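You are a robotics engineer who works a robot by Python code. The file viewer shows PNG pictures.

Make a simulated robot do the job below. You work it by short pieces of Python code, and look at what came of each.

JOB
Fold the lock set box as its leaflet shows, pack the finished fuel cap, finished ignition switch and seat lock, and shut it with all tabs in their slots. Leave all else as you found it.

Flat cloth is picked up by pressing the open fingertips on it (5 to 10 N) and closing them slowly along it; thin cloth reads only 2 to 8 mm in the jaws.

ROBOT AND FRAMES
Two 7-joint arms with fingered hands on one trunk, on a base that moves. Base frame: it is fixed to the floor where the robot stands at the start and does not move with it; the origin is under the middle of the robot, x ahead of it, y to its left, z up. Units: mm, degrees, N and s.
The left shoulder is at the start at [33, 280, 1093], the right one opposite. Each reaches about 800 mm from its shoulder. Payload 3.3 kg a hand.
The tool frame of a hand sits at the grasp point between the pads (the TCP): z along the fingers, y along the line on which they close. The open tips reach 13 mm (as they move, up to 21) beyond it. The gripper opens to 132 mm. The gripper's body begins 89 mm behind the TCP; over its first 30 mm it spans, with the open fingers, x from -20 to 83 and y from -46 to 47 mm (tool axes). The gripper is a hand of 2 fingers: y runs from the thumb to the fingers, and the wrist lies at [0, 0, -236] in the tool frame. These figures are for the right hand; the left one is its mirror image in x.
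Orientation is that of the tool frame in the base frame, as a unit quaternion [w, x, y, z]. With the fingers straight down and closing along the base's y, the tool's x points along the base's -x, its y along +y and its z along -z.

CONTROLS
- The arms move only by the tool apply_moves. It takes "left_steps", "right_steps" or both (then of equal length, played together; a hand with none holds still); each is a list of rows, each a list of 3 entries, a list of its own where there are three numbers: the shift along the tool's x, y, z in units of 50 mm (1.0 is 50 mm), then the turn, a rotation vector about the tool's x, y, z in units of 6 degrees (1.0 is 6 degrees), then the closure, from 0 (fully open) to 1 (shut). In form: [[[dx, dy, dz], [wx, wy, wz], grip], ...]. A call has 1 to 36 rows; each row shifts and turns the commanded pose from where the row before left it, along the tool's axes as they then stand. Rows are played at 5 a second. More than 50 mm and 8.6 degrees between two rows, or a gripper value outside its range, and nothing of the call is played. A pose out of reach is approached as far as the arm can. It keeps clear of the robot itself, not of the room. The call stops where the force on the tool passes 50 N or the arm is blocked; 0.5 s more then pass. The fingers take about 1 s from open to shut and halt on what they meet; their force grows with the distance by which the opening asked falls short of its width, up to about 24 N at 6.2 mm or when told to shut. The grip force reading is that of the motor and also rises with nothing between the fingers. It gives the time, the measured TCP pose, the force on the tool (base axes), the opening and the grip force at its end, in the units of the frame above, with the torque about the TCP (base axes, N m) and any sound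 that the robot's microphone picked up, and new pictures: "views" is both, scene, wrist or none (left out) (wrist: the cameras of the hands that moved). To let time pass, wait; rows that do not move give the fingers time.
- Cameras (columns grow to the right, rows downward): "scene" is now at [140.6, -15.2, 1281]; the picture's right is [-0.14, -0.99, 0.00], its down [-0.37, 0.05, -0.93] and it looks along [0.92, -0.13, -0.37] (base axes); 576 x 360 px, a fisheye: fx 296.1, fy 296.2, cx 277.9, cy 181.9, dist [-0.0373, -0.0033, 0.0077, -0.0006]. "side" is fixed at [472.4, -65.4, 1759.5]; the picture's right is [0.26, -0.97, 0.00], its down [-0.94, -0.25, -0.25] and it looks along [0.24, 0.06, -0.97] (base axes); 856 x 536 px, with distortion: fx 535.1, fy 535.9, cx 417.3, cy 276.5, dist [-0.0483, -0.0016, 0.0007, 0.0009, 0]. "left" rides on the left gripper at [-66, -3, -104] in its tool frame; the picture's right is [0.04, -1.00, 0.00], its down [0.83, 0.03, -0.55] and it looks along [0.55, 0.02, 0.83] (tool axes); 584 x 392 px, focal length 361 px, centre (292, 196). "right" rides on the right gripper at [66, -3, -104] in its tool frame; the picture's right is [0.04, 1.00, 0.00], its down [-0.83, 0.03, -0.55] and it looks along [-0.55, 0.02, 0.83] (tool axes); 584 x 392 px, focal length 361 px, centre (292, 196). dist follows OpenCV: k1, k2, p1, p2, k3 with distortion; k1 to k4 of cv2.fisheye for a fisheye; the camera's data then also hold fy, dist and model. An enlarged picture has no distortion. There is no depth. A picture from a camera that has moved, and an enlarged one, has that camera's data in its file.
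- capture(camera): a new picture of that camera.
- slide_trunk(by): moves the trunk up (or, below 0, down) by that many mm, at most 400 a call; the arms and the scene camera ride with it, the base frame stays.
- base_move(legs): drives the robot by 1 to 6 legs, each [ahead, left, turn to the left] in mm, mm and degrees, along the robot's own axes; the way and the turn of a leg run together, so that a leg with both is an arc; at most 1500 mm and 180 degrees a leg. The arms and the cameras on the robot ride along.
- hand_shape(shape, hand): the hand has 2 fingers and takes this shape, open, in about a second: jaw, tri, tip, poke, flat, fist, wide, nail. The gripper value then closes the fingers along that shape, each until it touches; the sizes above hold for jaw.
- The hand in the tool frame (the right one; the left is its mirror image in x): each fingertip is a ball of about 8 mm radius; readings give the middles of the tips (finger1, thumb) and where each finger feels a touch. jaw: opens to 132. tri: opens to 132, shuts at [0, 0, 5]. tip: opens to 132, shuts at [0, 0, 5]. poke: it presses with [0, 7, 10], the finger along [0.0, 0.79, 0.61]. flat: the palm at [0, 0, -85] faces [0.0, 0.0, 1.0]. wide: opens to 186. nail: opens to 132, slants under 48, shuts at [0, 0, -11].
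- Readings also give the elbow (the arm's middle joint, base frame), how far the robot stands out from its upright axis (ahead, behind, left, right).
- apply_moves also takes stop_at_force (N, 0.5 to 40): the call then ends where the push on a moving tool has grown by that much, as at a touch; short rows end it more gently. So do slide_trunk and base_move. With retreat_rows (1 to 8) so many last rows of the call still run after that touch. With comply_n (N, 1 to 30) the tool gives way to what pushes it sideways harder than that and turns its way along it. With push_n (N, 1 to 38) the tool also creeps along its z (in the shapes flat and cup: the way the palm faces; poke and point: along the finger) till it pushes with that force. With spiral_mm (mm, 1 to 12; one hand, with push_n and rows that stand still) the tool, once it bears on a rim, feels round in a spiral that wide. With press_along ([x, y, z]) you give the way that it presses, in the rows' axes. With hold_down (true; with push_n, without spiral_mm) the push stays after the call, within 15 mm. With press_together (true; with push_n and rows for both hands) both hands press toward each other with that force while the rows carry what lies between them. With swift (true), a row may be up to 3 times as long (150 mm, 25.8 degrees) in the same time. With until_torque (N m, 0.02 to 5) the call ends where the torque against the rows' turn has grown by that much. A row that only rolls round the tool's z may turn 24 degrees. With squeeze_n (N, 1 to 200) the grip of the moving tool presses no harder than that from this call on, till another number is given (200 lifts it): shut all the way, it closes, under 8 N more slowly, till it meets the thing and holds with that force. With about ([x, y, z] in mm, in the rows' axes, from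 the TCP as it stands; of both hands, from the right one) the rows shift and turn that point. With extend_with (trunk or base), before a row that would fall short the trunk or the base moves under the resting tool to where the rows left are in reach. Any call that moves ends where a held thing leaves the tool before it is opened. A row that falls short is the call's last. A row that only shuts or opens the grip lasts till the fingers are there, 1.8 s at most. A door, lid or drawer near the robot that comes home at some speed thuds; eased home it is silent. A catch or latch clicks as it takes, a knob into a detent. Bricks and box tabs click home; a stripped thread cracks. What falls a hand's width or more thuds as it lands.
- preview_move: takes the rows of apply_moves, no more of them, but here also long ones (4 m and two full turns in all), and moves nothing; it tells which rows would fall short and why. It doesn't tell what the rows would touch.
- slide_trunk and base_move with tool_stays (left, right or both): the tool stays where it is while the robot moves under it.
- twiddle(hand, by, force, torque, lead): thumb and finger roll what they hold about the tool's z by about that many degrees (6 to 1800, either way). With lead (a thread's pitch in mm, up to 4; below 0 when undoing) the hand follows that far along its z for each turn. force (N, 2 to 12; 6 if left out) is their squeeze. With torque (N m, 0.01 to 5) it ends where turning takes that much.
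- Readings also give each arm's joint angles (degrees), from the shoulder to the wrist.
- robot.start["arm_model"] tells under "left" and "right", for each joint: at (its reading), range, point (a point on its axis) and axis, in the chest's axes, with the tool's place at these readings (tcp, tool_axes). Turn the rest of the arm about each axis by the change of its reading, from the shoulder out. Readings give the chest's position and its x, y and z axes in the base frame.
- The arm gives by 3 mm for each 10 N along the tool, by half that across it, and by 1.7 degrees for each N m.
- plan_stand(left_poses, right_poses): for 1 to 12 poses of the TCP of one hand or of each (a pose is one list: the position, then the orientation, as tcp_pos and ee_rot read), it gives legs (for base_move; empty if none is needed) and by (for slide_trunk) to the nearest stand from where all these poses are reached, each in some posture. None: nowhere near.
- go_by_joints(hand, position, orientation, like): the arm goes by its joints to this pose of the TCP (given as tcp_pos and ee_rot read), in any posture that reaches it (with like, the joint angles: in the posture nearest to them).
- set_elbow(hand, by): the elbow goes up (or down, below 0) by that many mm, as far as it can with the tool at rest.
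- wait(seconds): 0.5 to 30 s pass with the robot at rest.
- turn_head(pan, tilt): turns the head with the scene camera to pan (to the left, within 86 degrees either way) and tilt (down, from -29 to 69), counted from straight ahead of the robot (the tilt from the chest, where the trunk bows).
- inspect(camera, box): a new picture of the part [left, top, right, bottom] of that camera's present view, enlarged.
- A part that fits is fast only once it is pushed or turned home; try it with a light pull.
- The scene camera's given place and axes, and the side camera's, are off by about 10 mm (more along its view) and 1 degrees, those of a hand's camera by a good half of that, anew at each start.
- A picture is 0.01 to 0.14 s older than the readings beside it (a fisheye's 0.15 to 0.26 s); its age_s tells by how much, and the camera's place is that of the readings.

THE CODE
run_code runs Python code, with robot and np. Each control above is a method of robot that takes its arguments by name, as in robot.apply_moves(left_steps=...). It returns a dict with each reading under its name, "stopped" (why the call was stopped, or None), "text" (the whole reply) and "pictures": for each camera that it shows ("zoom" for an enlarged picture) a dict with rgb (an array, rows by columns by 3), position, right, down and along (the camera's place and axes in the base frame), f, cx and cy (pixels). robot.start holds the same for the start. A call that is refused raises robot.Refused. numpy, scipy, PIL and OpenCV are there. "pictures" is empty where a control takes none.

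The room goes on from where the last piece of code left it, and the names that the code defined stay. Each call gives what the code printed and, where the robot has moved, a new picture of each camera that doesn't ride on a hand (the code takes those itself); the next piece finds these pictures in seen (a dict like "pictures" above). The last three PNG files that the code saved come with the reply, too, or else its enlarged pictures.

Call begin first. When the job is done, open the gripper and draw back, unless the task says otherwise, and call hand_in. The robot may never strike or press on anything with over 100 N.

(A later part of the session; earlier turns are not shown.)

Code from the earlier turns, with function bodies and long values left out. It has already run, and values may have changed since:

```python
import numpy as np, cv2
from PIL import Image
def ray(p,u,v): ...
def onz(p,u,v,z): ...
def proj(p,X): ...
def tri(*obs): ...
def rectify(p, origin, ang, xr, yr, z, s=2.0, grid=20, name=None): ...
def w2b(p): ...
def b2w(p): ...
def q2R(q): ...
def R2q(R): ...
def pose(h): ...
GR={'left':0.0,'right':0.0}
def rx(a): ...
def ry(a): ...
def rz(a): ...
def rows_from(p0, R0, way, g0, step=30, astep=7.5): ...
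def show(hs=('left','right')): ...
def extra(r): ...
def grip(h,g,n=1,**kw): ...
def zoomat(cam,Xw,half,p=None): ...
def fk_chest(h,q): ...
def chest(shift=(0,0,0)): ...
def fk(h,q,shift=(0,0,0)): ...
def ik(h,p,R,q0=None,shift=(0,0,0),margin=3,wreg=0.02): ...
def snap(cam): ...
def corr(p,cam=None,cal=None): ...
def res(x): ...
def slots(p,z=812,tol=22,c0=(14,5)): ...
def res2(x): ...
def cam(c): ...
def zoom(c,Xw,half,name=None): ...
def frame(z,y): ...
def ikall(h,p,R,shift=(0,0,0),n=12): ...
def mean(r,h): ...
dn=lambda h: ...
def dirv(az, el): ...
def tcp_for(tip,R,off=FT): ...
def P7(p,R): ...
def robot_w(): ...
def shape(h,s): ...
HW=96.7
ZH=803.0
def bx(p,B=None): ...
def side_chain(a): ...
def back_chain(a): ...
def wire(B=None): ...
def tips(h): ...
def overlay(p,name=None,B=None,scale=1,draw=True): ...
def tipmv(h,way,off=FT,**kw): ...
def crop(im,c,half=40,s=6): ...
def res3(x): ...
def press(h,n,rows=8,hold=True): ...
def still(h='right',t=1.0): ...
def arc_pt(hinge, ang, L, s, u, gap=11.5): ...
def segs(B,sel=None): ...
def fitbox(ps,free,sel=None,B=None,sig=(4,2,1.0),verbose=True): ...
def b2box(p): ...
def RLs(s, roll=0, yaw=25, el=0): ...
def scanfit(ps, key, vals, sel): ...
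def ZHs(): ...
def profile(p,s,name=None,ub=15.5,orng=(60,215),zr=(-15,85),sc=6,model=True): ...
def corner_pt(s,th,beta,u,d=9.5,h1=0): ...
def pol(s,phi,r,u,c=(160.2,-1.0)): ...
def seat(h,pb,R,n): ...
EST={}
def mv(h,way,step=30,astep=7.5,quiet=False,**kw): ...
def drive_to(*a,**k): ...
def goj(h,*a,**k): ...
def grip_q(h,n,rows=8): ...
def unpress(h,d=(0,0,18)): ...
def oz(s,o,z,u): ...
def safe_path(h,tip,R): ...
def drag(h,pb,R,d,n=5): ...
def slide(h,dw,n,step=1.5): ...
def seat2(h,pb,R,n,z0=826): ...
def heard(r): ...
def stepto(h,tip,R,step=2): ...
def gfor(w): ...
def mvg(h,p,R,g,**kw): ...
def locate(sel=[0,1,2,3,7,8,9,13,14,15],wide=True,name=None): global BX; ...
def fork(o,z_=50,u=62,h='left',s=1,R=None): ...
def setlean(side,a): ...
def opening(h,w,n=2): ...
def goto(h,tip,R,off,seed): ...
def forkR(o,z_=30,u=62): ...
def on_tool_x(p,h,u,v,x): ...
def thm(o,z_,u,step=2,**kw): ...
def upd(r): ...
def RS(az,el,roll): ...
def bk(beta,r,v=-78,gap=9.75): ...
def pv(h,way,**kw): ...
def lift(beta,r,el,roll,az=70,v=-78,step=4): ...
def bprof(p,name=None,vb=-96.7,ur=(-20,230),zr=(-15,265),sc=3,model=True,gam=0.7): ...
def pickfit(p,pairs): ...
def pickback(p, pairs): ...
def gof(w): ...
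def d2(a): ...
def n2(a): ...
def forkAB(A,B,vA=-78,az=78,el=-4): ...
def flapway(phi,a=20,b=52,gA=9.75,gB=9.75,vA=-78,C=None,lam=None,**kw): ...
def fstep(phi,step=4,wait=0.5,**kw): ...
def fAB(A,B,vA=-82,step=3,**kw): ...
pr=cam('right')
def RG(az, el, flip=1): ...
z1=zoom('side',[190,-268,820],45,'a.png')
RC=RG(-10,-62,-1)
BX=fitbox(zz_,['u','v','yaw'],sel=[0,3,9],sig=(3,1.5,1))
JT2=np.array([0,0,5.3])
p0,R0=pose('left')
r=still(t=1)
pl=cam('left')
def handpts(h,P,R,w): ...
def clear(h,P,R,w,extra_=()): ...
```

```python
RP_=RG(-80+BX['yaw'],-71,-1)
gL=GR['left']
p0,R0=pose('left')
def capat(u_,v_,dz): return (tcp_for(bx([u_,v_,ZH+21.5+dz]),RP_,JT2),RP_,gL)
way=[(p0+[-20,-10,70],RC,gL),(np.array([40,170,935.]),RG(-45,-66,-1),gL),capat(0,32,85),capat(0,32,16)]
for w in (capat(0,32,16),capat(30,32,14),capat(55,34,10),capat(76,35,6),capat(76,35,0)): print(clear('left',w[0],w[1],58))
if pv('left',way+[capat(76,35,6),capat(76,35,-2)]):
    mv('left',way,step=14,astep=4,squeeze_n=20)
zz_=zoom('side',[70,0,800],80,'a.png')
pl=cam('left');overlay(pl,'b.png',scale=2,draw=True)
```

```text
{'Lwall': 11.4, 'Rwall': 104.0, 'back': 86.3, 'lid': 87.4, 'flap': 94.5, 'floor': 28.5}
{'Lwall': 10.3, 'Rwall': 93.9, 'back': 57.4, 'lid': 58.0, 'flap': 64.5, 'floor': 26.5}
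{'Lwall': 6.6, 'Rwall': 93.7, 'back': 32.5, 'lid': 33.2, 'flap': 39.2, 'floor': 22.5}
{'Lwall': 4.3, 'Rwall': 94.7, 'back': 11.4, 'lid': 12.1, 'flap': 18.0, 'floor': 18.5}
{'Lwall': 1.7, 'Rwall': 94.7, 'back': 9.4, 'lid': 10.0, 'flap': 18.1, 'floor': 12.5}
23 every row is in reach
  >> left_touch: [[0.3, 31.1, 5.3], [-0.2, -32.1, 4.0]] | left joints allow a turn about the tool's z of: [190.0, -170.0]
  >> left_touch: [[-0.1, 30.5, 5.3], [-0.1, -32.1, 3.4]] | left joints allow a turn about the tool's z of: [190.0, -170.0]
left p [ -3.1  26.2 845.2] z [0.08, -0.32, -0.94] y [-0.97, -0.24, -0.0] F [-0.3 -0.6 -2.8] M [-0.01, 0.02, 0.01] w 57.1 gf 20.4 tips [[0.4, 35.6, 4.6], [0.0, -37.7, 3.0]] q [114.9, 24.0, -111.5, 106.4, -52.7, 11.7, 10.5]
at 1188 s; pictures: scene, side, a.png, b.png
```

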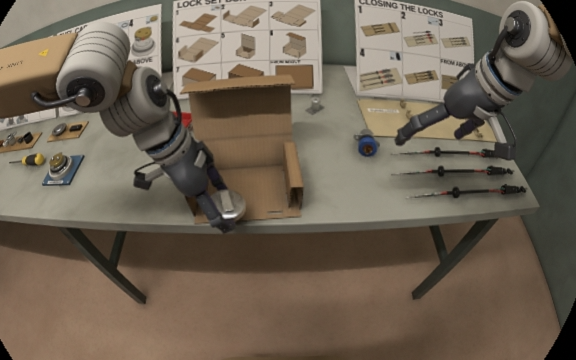

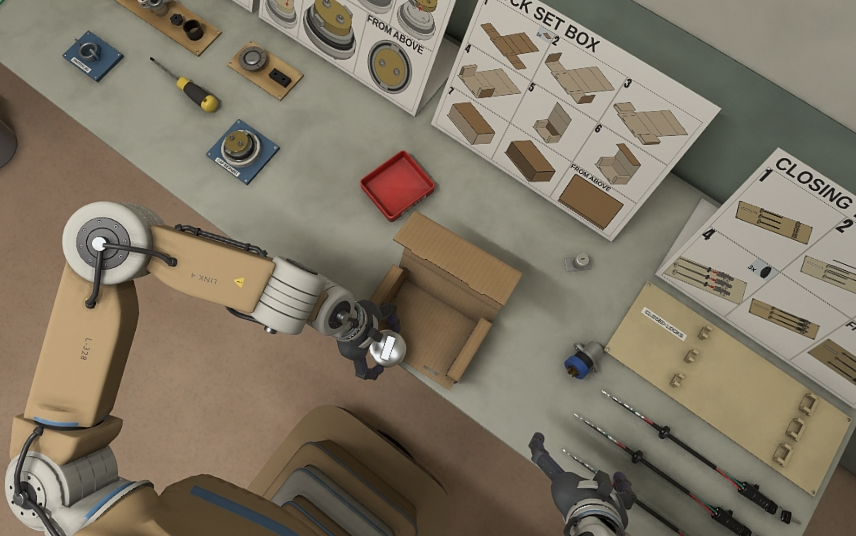

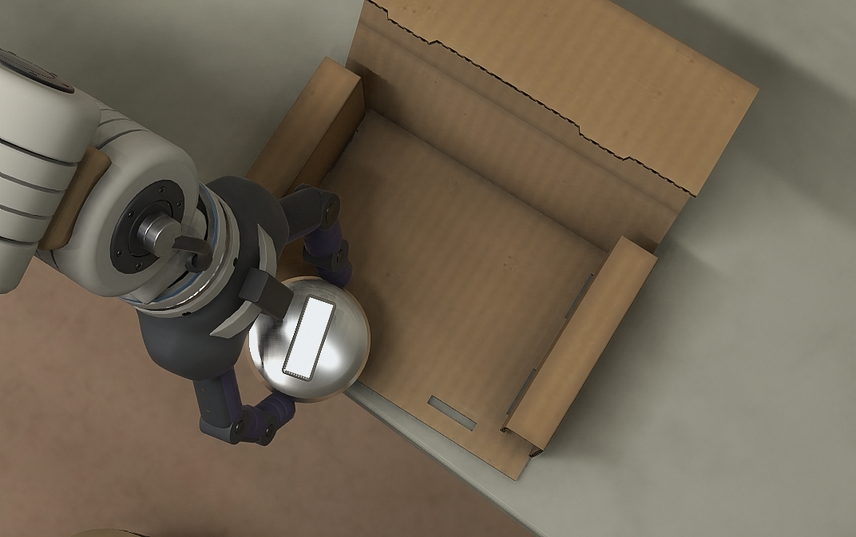

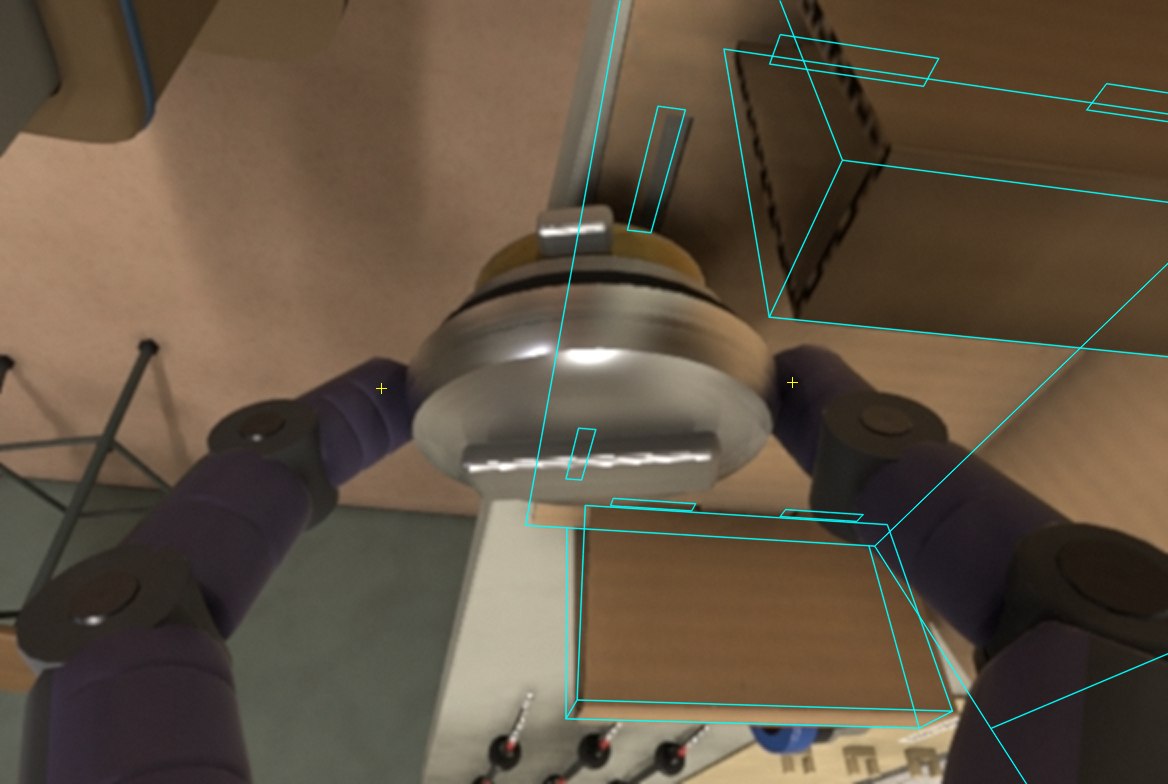

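```python
mv('left',[capat(40,33,13),capat(77,35,8)],step=6,stop_at_force=3)
for dz in (5,3,1,-1,-3):
    mv('left',[capat(77,35,dz)],step=2,quiet=True)
    r=upd(robot.wait(seconds=0.5));f=mean(r,'left');print(dz,[b2box(t)-[0,0,ZH] for t in tips('left')],f)
    if f[2]>0.3: break
zz_=zoom('side',[70,0,800],80,'a.png')
zc=zoom('scene',bx([70,10,830]),60,'b.png')
```

```text
>> left_touch: [[0.8, 31.4, 4.9], [-0.1, -32.3, 4.3]] | left joints allow a turn about the tool's z of: [180.0, -190.0]
left p [ 75.8  34.8 837.6] z [0.09, -0.32, -0.94] y [-0.97, -0.24, -0.01] F [ 0.3 -0.5 -3.1] M [0.01, 0.04, 0.02] w 57.1 gf 19.5 tips [[0.4, 35.6, 4.6], [0.0, -37.7, 3.0]] q [112.2, 17.3, -116.9, 81.9, -50.5, 22.6, -3.8]
5 [array([45. , 27. , 26.9]), array([117. ,  40.7,  28.5])] [ 0.4  0.6 -2.6]
3 [array([45.4, 28.1, 25.4]), array([117.4,  41.8,  27. ])] [-0.1  0.6 -2.8]
1 [array([43.8, 27.2, 24.5]), array([115.8,  40.9,  26.3])] [-0.3  0.1 -3.5]
-1 [array([44.3, 28.5, 22.2]), array([116.3,  42.3,  24. ])] [-0.   0.9 -0.7]
-3 [array([43.3, 27.5, 21.3]), array([115.3,  41.3,  22.6])] [0.4 0.9 2.9]
at 1197 s; pictures: scene, side, a.png, b.png
```

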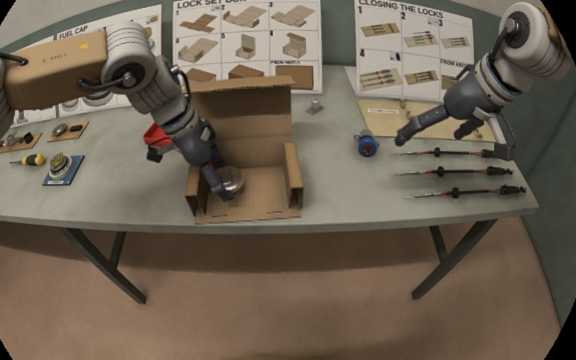

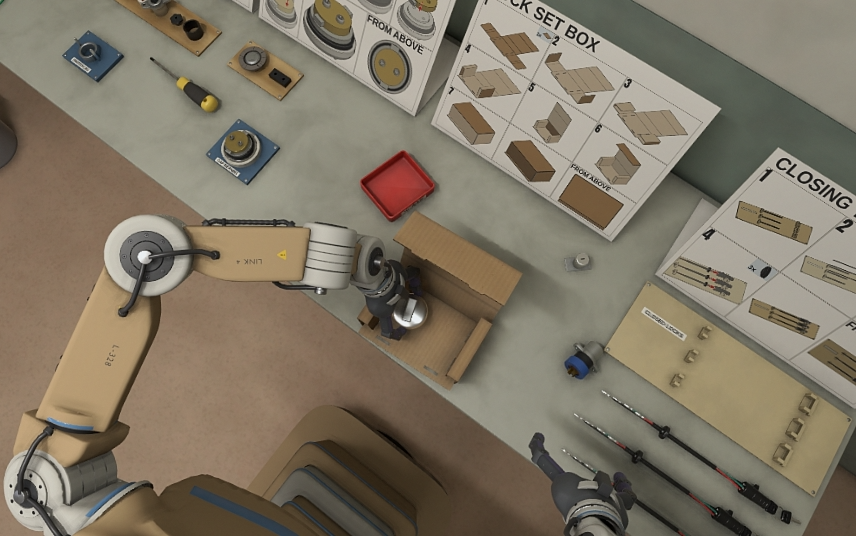

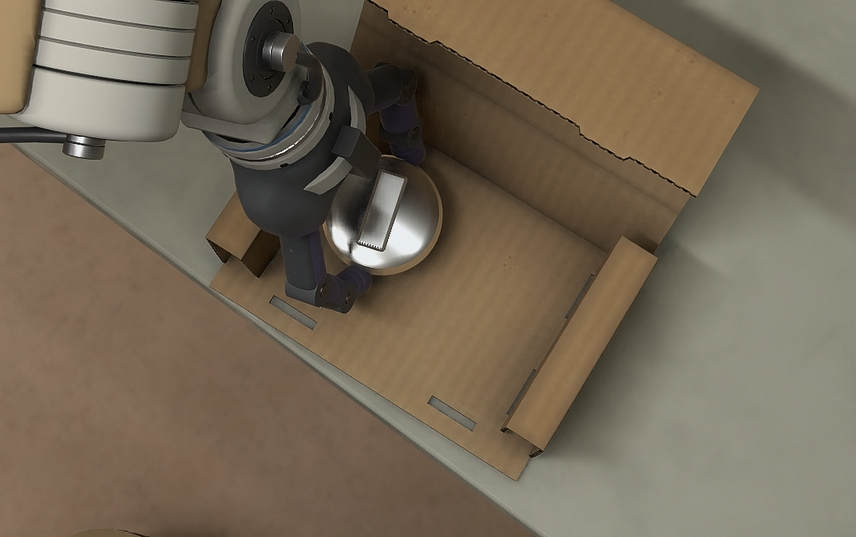

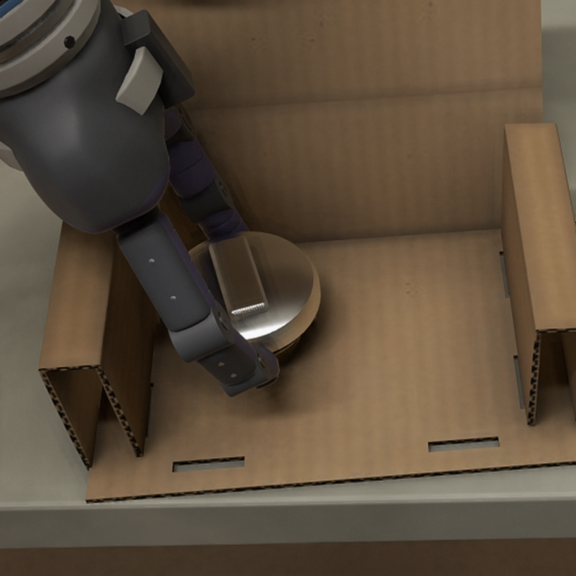

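```python
opening('left',68,3);still(t=0.5)
gL=GR['left'];EST.pop('left',None)
print([clear('left',*capat(*a)[:2],68) for a in ((75,35,28),(40,33,32),(0,32,40))])
mv('left',[capat(76,35,12),capat(74,35,30)],step=5,stop_at_force=3,quiet=True)
mv('left',[capat(40,33,36),capat(0,32,60),capat(-20,60,100)],step=12,stop_at_force=4)
p0,R0=pose('left')
RV=RG(-12,-35,-1)
way=[(np.array([-10,170,930.]),RG(-50,-60,-1),gL),(np.array([-30,230,930.]),RG(-35,-45,-1),gL)]
if pv('left',way): mv('left',way)
zz_=zoom('side',[70,0,800],80,'a.png')
zc=zoom('scene',bx([60,20,830]),60,'b.png')
```

```text
open 70.4 0.1 [array([36.8, 29.3, 22.5]), array([122.1,  44.7,  22.2])] [] []
    left meanF [0.2, -0.14, -0.12] tip [ 33.8  25.3 825.4] 
    right meanF [-0.34, 0.16, -0.2] tip [  10.  -240.5  974.4] 
[{'Lwall': 12.7, 'Rwall': 93.9, 'back': 15.5, 'lid': 15.5, 'flap': 20.6, 'floor': 40.5}, {'Lwall': 15.9, 'Rwall': 93.1, 'back': 49.7, 'lid': 50.2, 'flap': 53.1, 'floor': 44.5}, {'Lwall': 20.7, 'Rwall': 105.5, 'back': 90.1, 'lid': 90.8, 'flap': 88.8, 'floor': 52.5}]
  >> left joints allow a turn about the tool's z of: [190.0, -160.0]
left p [-27.4  52.7 927.8] z [0.08, -0.32, -0.94] y [-0.97, -0.24, 0.0] F [-1.   0.6 -0.1] M [-0.01, 0.02, 0.01] w 70.4 gf 0.1 tips [[0.0, 42.6, 4.6], [-0.4, -44.1, 4.4]] q [126.3, 30.8, -106.5, 113.0, -58.9, 22.6, 14.0]
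7 every row is in reach
  >> left joints allow a turn about the tool's z of: [190.0, -150.0]
left p [-30.4 230.2 930.7] z [0.58, -0.41, -0.71] y [-0.57, -0.82, 0.0] F [0.3 0.  1.1] M [-0.04, 0.0, 0.01] w 70.4 gf 0.1 tips [[0.0, 42.6, 4.6], [-0.4, -44.1, 4.4]] q [128.0, 87.6, -107.5, 142.4, -57.3, -3.1, 23.7]
at 1211 s; pictures: scene, side, a.png, b.png
```

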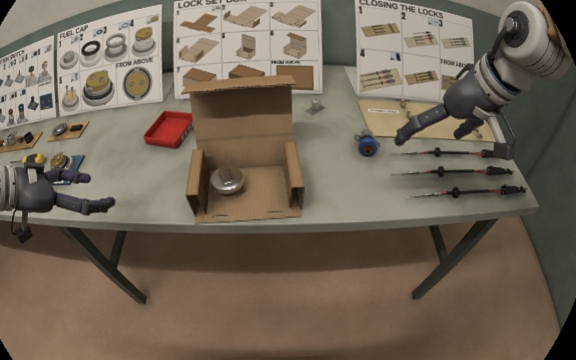

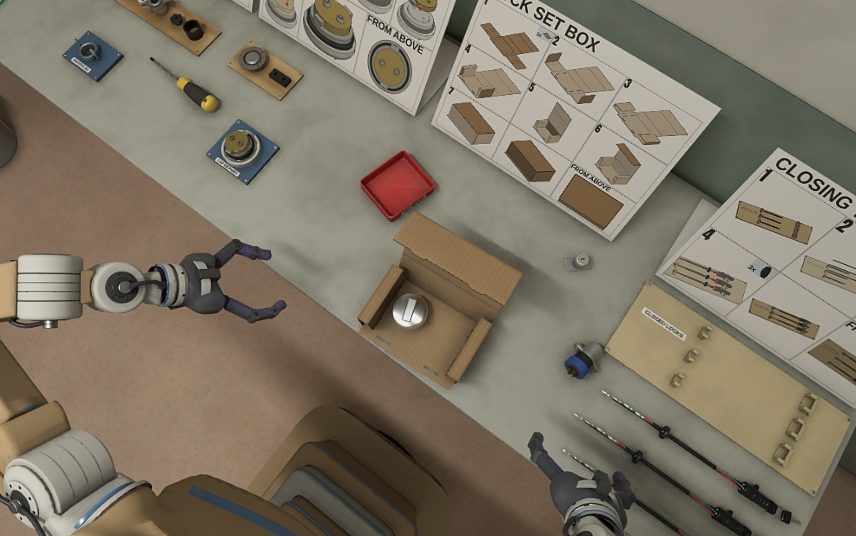

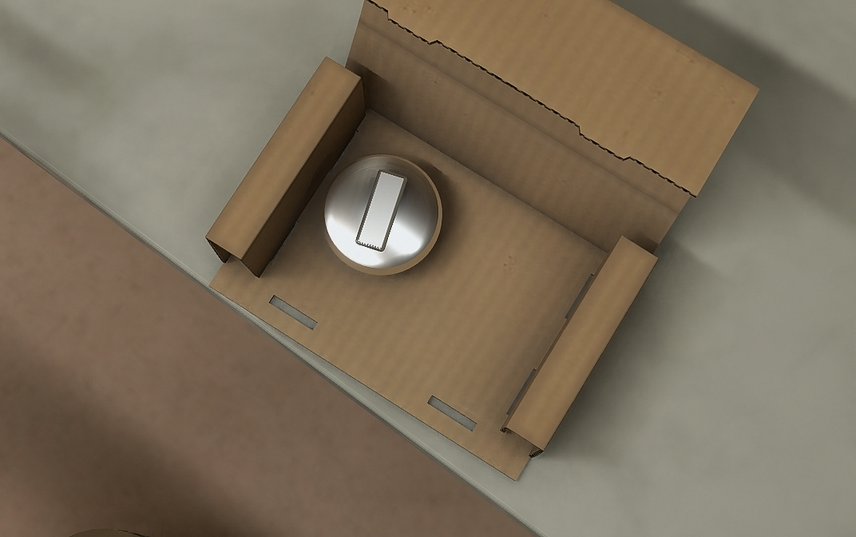

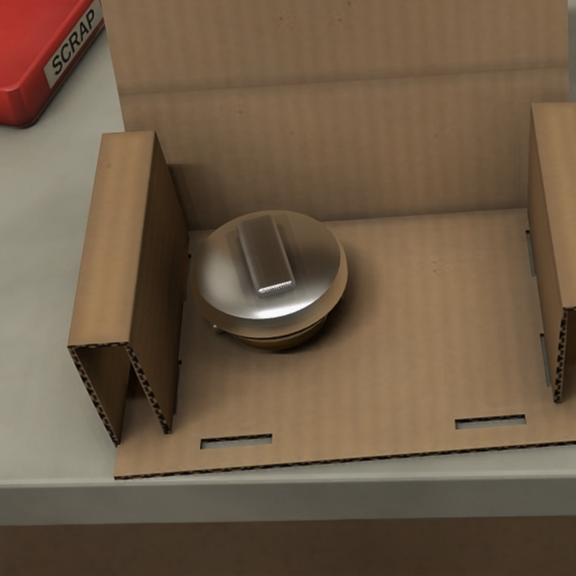

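```python
print('cap in box',b2box(b2w(onz(zz_,383.5,215,823))))
SW0=np.array([159.3,-256.4]);SAZ=-10
SG=np.r_[SW0+46*d2(SAZ),818.5];print(SG)
print('tri far',tri((z1,477,196),(pr,250,229))[0].round(1), 'ringfront',b2w(tri((z1,342,331),(pr,262,172))[0]), 'earL',b2w(tri((z1,357,198),(pr,283,215.5))[0]),'earR',b2w(tri((z1,458,328),(pr,226,193))[0]))
for el in (-75,-68):
    RSW=RG(SAZ,el);RSP=RG(50+BX['yaw'],el)
    P_=tcp_for(bx([70,-20,ZH+18.5]),RSP,JT2);print(el,clear('right',P_,RSP,38),clear('right',P_+[0,0,60],RSP,38))
    for sh in ((0,0,0),(30,0,0),(50,0,0),(50,-40,0)):
        a=ikall('right',tcp_for(SG,RSW,JT2),RSW,shift=sh,n=6);b=ikall('right',P_,RSP,shift=sh,n=6)
        print('  ',sh,[(round(s[0][0]),np.round(s[0][1]).astype(int).tolist()) if s else None for s in(a,b)])
```

```text
cap in box [ 78.9  35.1 823. ]
[ 204.6 -264.4  818.5]
tri far [ 682.  -336.1  811.8] ringfront [ 160.8 -256.6  813.7] earL [ 194.5 -238.1  824.4] earR [ 183.3 -285.8  810.2]
-75 {'Lwall': 60.4, 'Rwall': 0.5, 'back': 32.6, 'lid': 38.8, 'flap': 43.3, 'floor': 9.5} {'Lwall': 70.0, 'Rwall': 30.5, 'back': 53.0, 'lid': 53.1, 'flap': 35.4, 'floor': 69.5}
   (0, 0, 0) [(17, [70, -6, -6, 40, -23, -92, -49]), (5, [106, -18, -112, 49, -62, 22, 18])]
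   (30, 0, 0) [(12, [59, -7, -13, 61, 6, -103, -73]), (10, [100, -12, -94, 58, -74, 4, 17])]
   (50, 0, 0) [(8, [56, -5, -19, 68, 20, -107, -82]), (12, [109, -11, -109, 72, -60, 13, 33])]
   (50, -40, 0) [(12, [103, -2, -113, 43, -72, 11, 57]), (3, [101, -20, -96, 53, -73, 6, 20])]
-68 {'Lwall': 65.0, 'Rwall': -4.6, 'back': 32.6, 'lid': 42.5, 'flap': 56.8, 'floor': 9.5} {'Lwall': 70.1, 'Rwall': 29.6, 'back': 53.0, 'lid': 53.3, 'flap': 44.3, 'floor': 69.5}
   (0, 0, 0) [(18, [60, -5, -13, 59, -7, -94, -61]), (16, [100, -7, -98, 63, -63, 4, 17])]
   (30, 0, 0) [(14, [54, -4, -20, 71, 16, -101, -77]), (19, [101, -4, -98, 75, -63, 0, 26])]
   (50, 0, 0) [(20, [107, 10, -117, 69, -64, 1, 69]), (8, [92, -3, -83, 78, -76, -13, 23])]
   (50, -40, 0) [(11, [51, -8, -16, 75, -11, -104, -52]), (12, [105, -11, -104, 73, -59, 3, 33])]
at 1211 s; pictures: none, as the robot has not moved
```

```python
drive_to(-368,-64)
SG[2]=817.5
RSW=RG(SAZ,-73);RSP=RG(50+BX['yaw'],-74)
g=gof(52)
way=[(tcp_for(SG+[-15,0,110],RSW,JT2),RSW,g),(tcp_for(SG+[-5,0,50],RSW,JT2),RSW,g)]
ok=pv('right',way+[(tcp_for(SG,RSW,JT2),RSW,g),(tcp_for(SG+[0,0,110],RSW,JT2),RSW,g),(tcp_for(bx([55,-20,ZH+110]),RSP,JT2),RSP,g),(tcp_for(bx([70,-20,ZH+17]),RSP,JT2),RSP,g)])
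if ok: mv('right',way,step=20)
still(t=1)
pr=cam('right');overlay(pr,'a.png',scale=2,draw=False)
zs=zoom('scene',SG,30,'b.png')
```

```text
robot [-370.3  -64.5   -0.9]
28 every row is in reach
  >> right joints allow a turn about the tool's z of: [120.0, -250.0]
right p [ 200.1 -265.   871.5] z [0.29, -0.05, -0.96] y [0.17, 0.99, 0.0] F [0.2 0.6 0.3] M [0.03, 0.0, -0.03] w 53.4 gf 0.1 tips [[0.1, 35.3, 4.7], [0.5, -35.3, 3.5]] q [118.0, 6.9, -126.6, 66.4, -61.5, 19.1, 70.7]
    left meanF [-0.22, 0.15, -0.04] tip [ -2.1 193.9 926.1] 
    right meanF [0.15, 0.21, 0.01] tip [ 207.4 -230.4  867.1]
at 1217 s; pictures: scene, side, a.png, b.png
```

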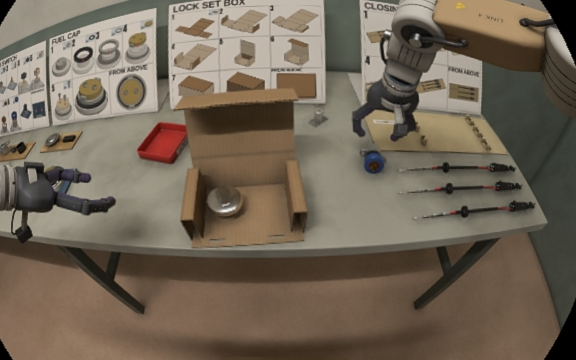

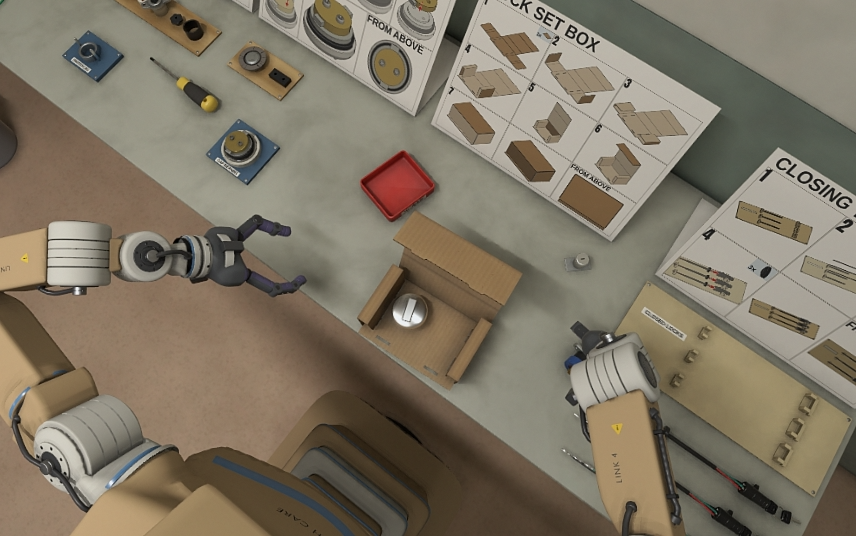

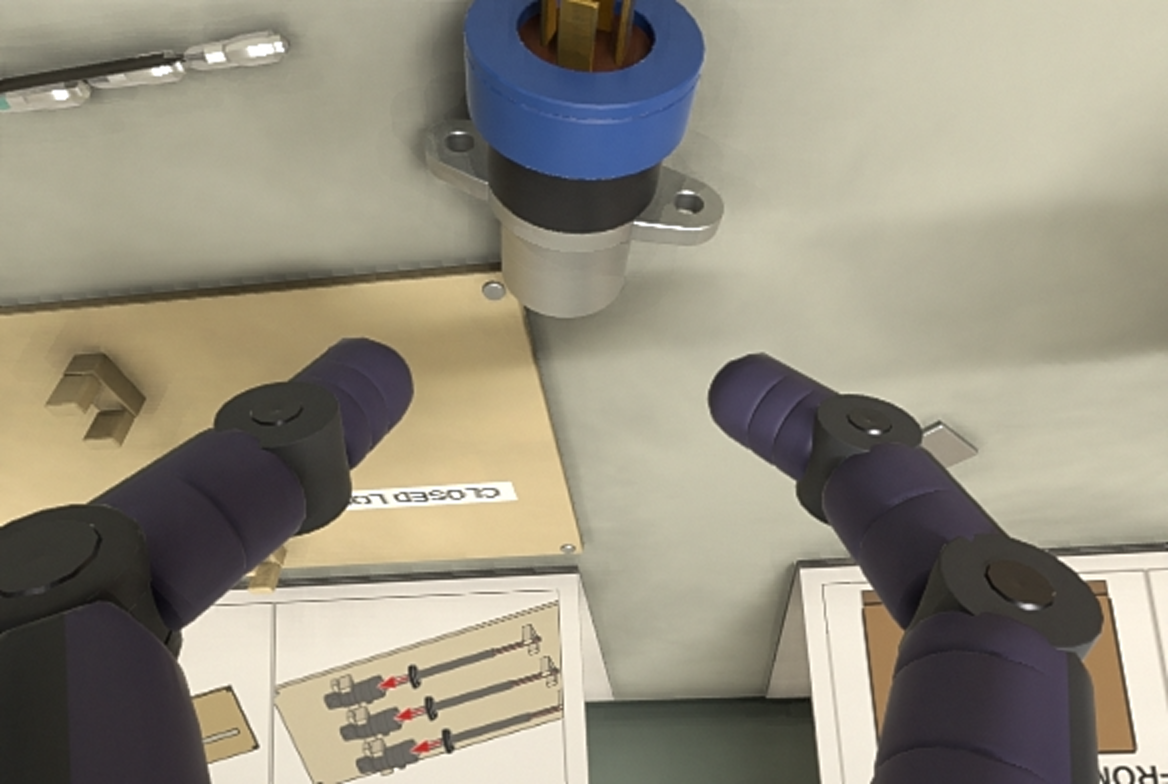

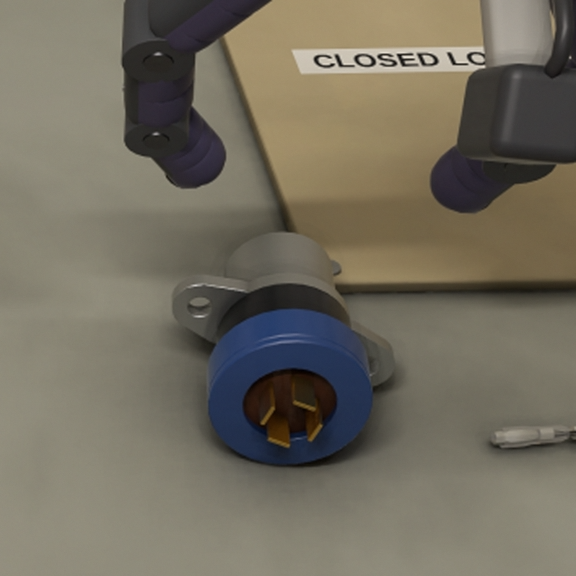

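```python
print(b2w(onz(pr,251,122,816)),b2w(onz(pr,314,128,816)), b2w(onz(pr,283,158.5,828)))
SG=np.array([205.5,-265.0,816.5])
mv('right',[(tcp_for(SG+[1,0,22],RSW,JT2),RSW,g),(tcp_for(SG,RSW,JT2),RSW,g)],step=5,stop_at_force=3)
print(tips('right'))
pr=cam('right');overlay(pr,'a.png',scale=2,draw=False)
zs=zoom('scene',SG,30,'b.png')
```

```text
[ 209.1 -281.   816. ] [ 216.1 -251.9  816. ] [ 222.9 -267.6  828. ]
  >> right joints allow a turn about the tool's z of: [120.0, -250.0]
right p [ 203.6 -264.1  821.5] z [0.28, -0.05, -0.96] y [0.17, 0.99, 0.0] F [-0.3  0.1  0.5] M [0.01, -0.01, 0.04] w 53.4 gf 0.1 tips [[0.1, 35.3, 4.7], [0.5, -35.3, 3.5]] q [110.5, 6.8, -125.0, 63.3, -60.3, 13.9, 68.9]
[array([ 210.9, -229.5,  817. ]), array([ 198. , -298.9,  818. ])]
at 1219 s; pictures: scene, side, a.png, b.png
```

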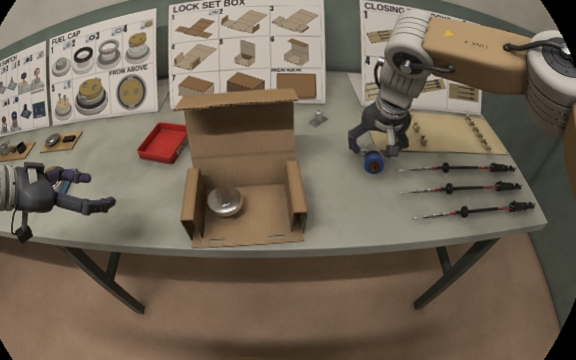

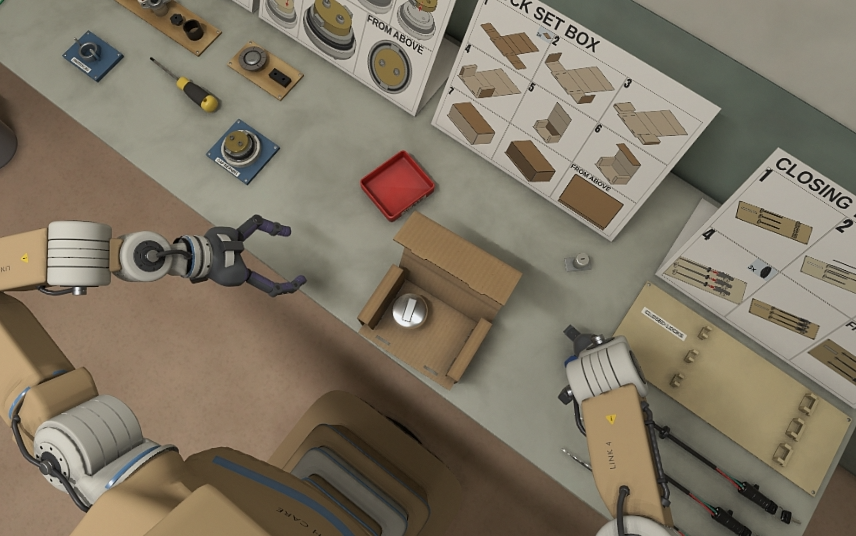

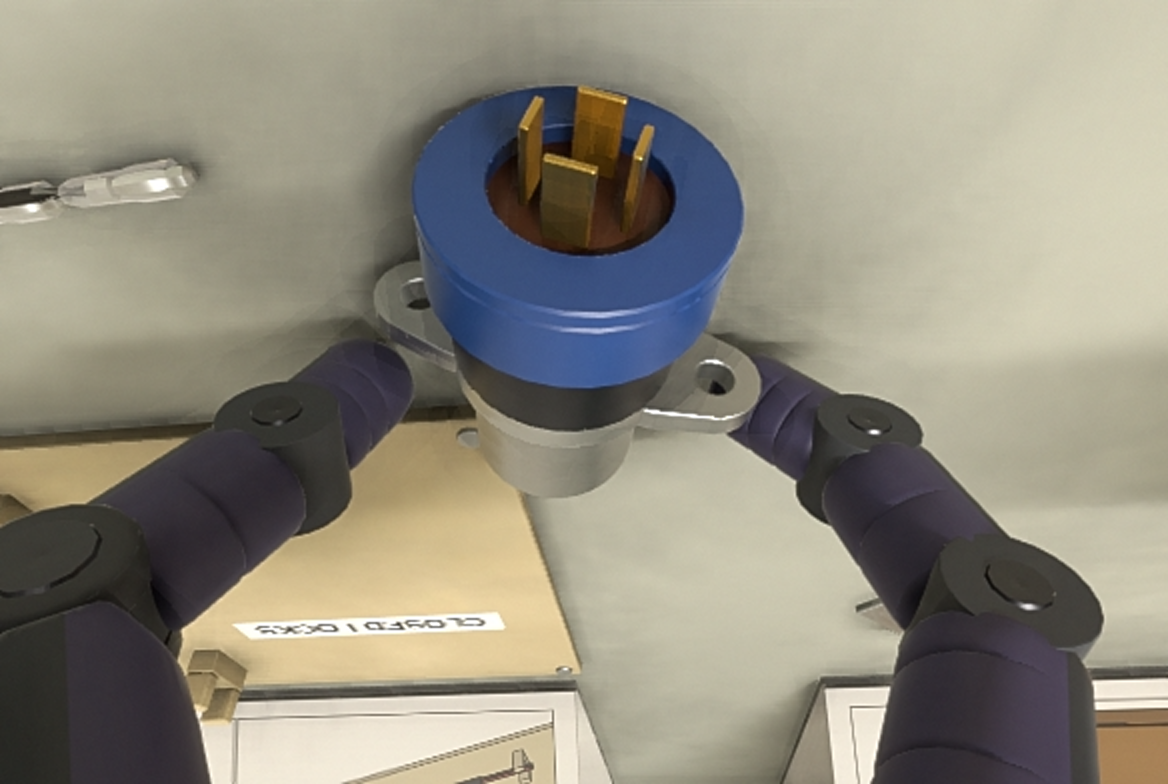

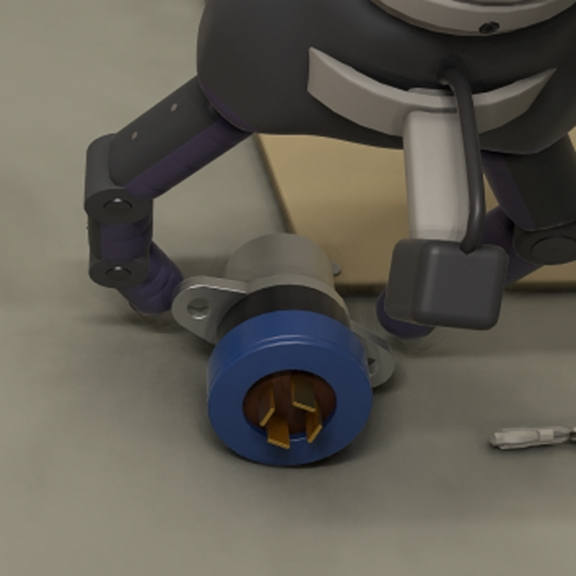

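```python
mv('right',[(tcp_for(SG+[1.5,-0.8,-0.5],RSW,JT2),RSW,g)],quiet=True)
grip('right',0.86,3,squeeze_n=22)
r=still(t=0.6)
p0,R0=pose('right');EST.pop('right',None)
mv('right',(p0+[0,0,25],RSW,GR['right']),step=5)
r=still(t=1);print(r.get('right_touch'))
pr=cam('right');overlay(pr,'a.png',scale=2,draw=False)
zs=zoom('scene',SG+[0,0,25],30,'b.png')
```

```text
>> right_touch: [[-0.2, 15.5, 4.5], [0.6, -14.0, 3.6]] | right joints allow a turn about the tool's z of: [120.0, -250.0]
right p [ 205.9 -266.6  822.7] z [0.29, -0.05, -0.96] y [0.17, 0.99, -0.0] F [-0.9 -0.5 -0.1] M [-0.04, 0.01, 0.0] w 27.1 gf 21.9 tips [[0.5, 18.9, 4.4], [-0.1, -19.6, 3.2]] q [110.4, 6.7, -125.1, 62.9, -60.1, 13.7, 68.7]
    left meanF [-0.18, 0.18, -0.06] tip [ -2.2 193.9 926.1] 
    right meanF [-0.35, -0.32, -0.06] tip [ 210.  -248.   818.3] [[-0.7, 14.8, 3.4], [0.6, -13.6, 4.0]]
  >> right_touch: [[-0.2, 14.6, 4.2], [0.0, -14.1, 3.9]] | right joints allow a turn about the tool's z of: [120.0, -250.0]
right p [ 206.8 -266.6  847.4] z [0.29, -0.05, -0.96] y [0.18, 0.98, -0.0] F [ 0.2 -0.  -2.3] M [-0.03, -0.03, 0.01] w 27.0 gf 22.5 tips [[0.5, 18.9, 4.4], [-0.1, -19.6, 3.2]] q [113.1, 6.4, -124.2, 62.6, -62.7, 15.7, 68.4]
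    left meanF [0.19, 0.04, -0.03] tip [ -2.2 194.  926. ] 
    right meanF [0.12, -0.08, -2.4] tip [ 211.  -248.2  842.9] [[0.0, 14.8, 4.2], [-0.3, -14.0, 4.3]]
[[0.0, 14.8, 4.2], [-0.3, -14.0, 4.3]]
at 1224 s; pictures: scene, side, a.png, b.png
```

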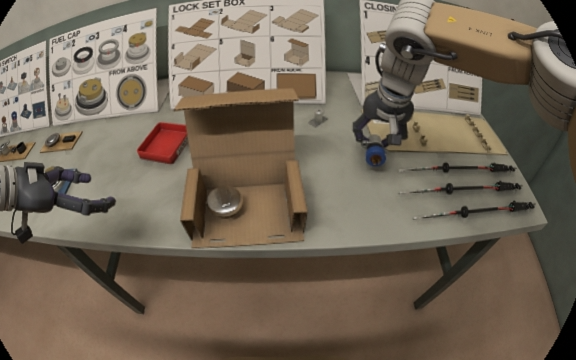

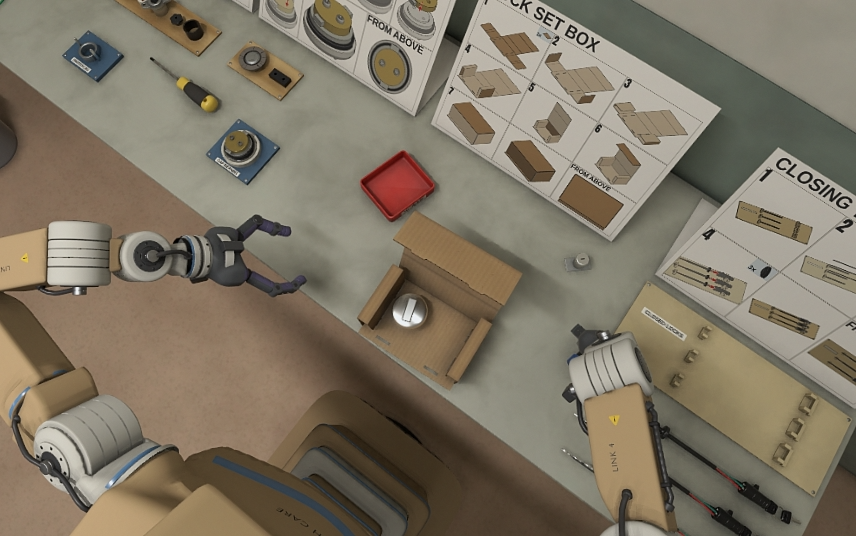

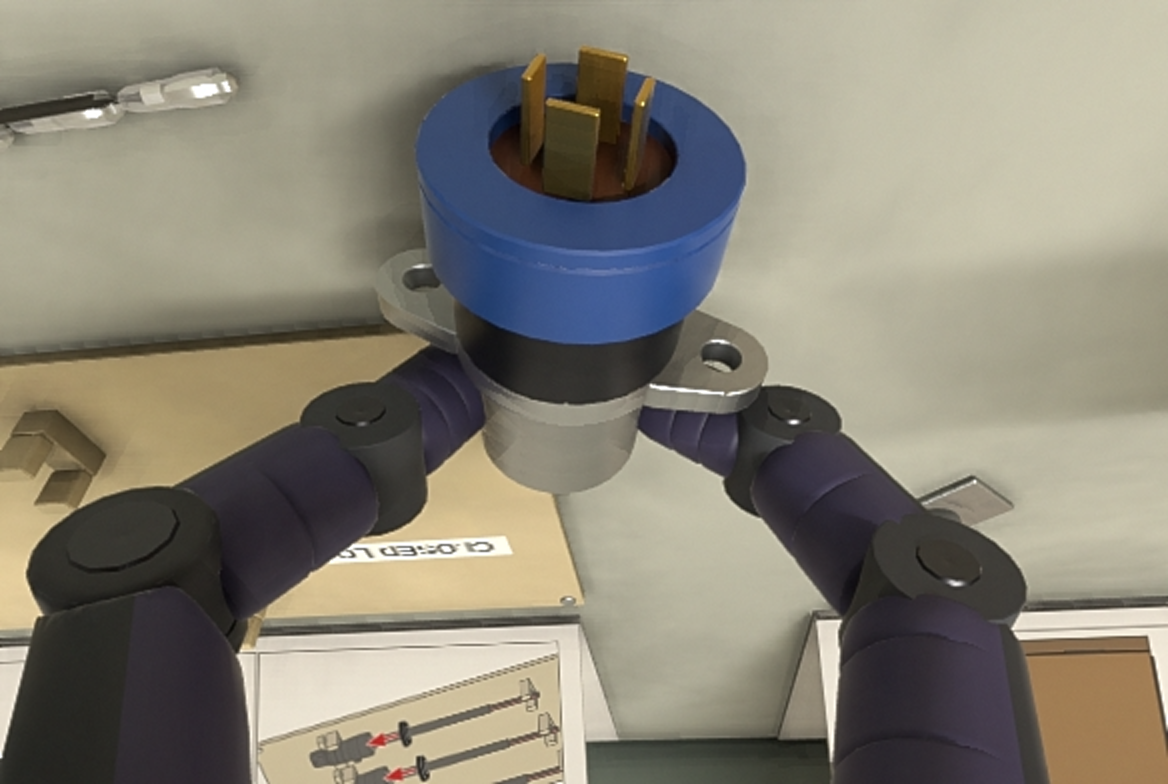

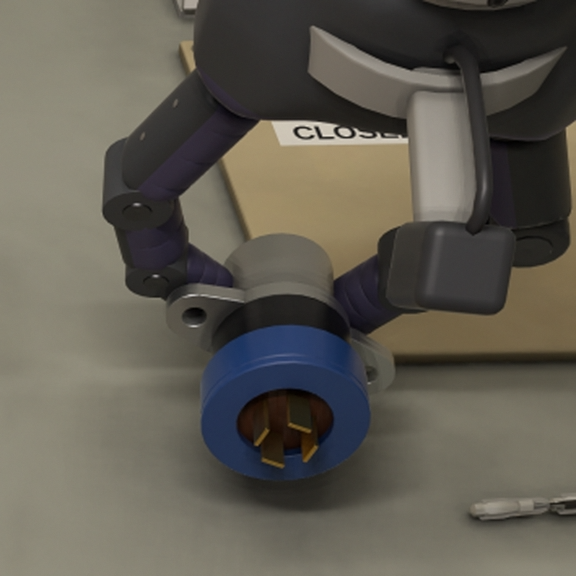

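```python
grip('right',1.0,2,squeeze_n=200)
a=cam('right');still(t=3);b=cam('right')
im=np.hstack([a['rgb'][:260,150:420],b['rgb'][:260,150:420]]);Image.fromarray(cv2.resize(im,None,fx=2,fy=2)).save('a.png')
```

```text
>> right_touch: [[-0.5, 15.0, 3.4], [-0.7, -13.4, 3.8]] | right joints allow a turn about the tool's z of: [120.0, -250.0]
right p [ 206.8 -266.6  847.3] z [0.29, -0.05, -0.96] y [0.18, 0.98, -0.0] F [-0.8  0.  -1.9] M [-0.02, -0.05, 0.01] w 26.7 gf 24.3 tips [[-0.7, 19.6, 3.5], [0.0, -18.7, 3.3]] q [113.1, 6.4, -124.2, 62.6, -62.7, 15.7, 68.4]
    left meanF [-0.09, 0.09, 0.05] tip [ -2.1 194.  926. ] 
    right meanF [0.0, 0.02, -2.12] tip [ 212.  -247.6  844.1] [[0.3, 15.5, 4.6], [0.0, -13.8, 4.3]]
at 1228 s; pictures: scene, side, a.png
```

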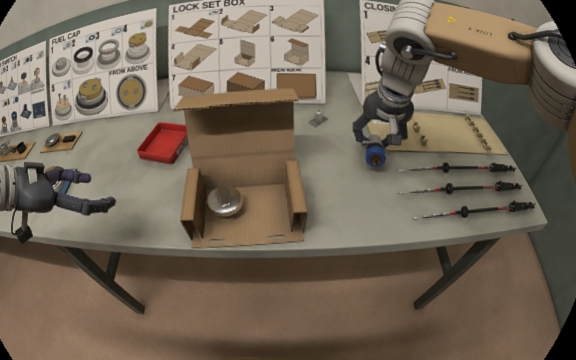

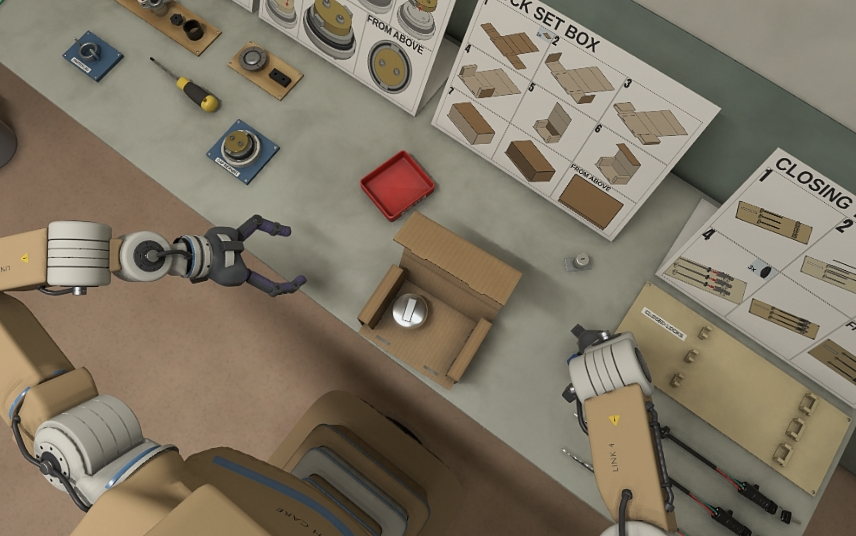

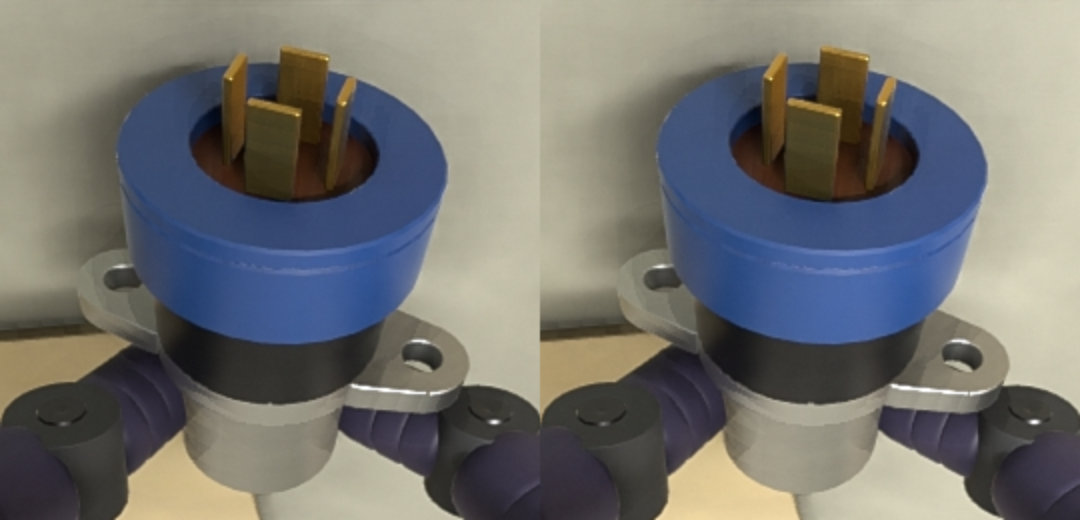

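```python
RSP=RG(50+BX['yaw'],-75);gR=GR['right']
def swat(u_,v_,dz): return (tcp_for(bx([u_,v_,ZH+17+dz]),RSP,JT2),RSP,gR)
p0,R0=pose('right')
way=[(p0+[-10,0,80],RSW,gR),(np.array([90,-190,930.]),RG(25,-74),gR),swat(70,-19,105),swat(71,-19,48)]
if pv('right',way+[swat(71,-19,-2)]): mv('right',way,step=12,astep=3.5)
pr=cam('right');overlay(pr,'a.png',scale=2,draw=True)
zc=zoom('scene',bx([60,-10,840]),60,'b.png')
```

```text
18 every row is in reach
  >> right_touch: [[-0.1, 15.1, 4.0], [-0.5, -14.1, 3.6]] | right joints allow a turn about the tool's z of: [150.0, -30.0]
  >> right_touch: [[-0.6, 14.8, 3.8], [0.2, -13.9, 3.7]] | right joints allow a turn about the tool's z of: [150.0, -40.0]
right p [ 70.8 -17.9 872.2] z [0.15, 0.2, -0.97] y [-0.8, 0.59, 0.0] F [-0.  -0.2 -1.6] M [0.05, -0.04, 0.01] w 26.7 gf 24.6 tips [[-0.7, 19.6, 3.5], [0.0, -18.7, 3.3]] q [120.4, -12.0, -114.5, 74.8, -53.8, 23.8, 39.8]
at 1236 s; pictures: scene, side, a.png, b.png
```

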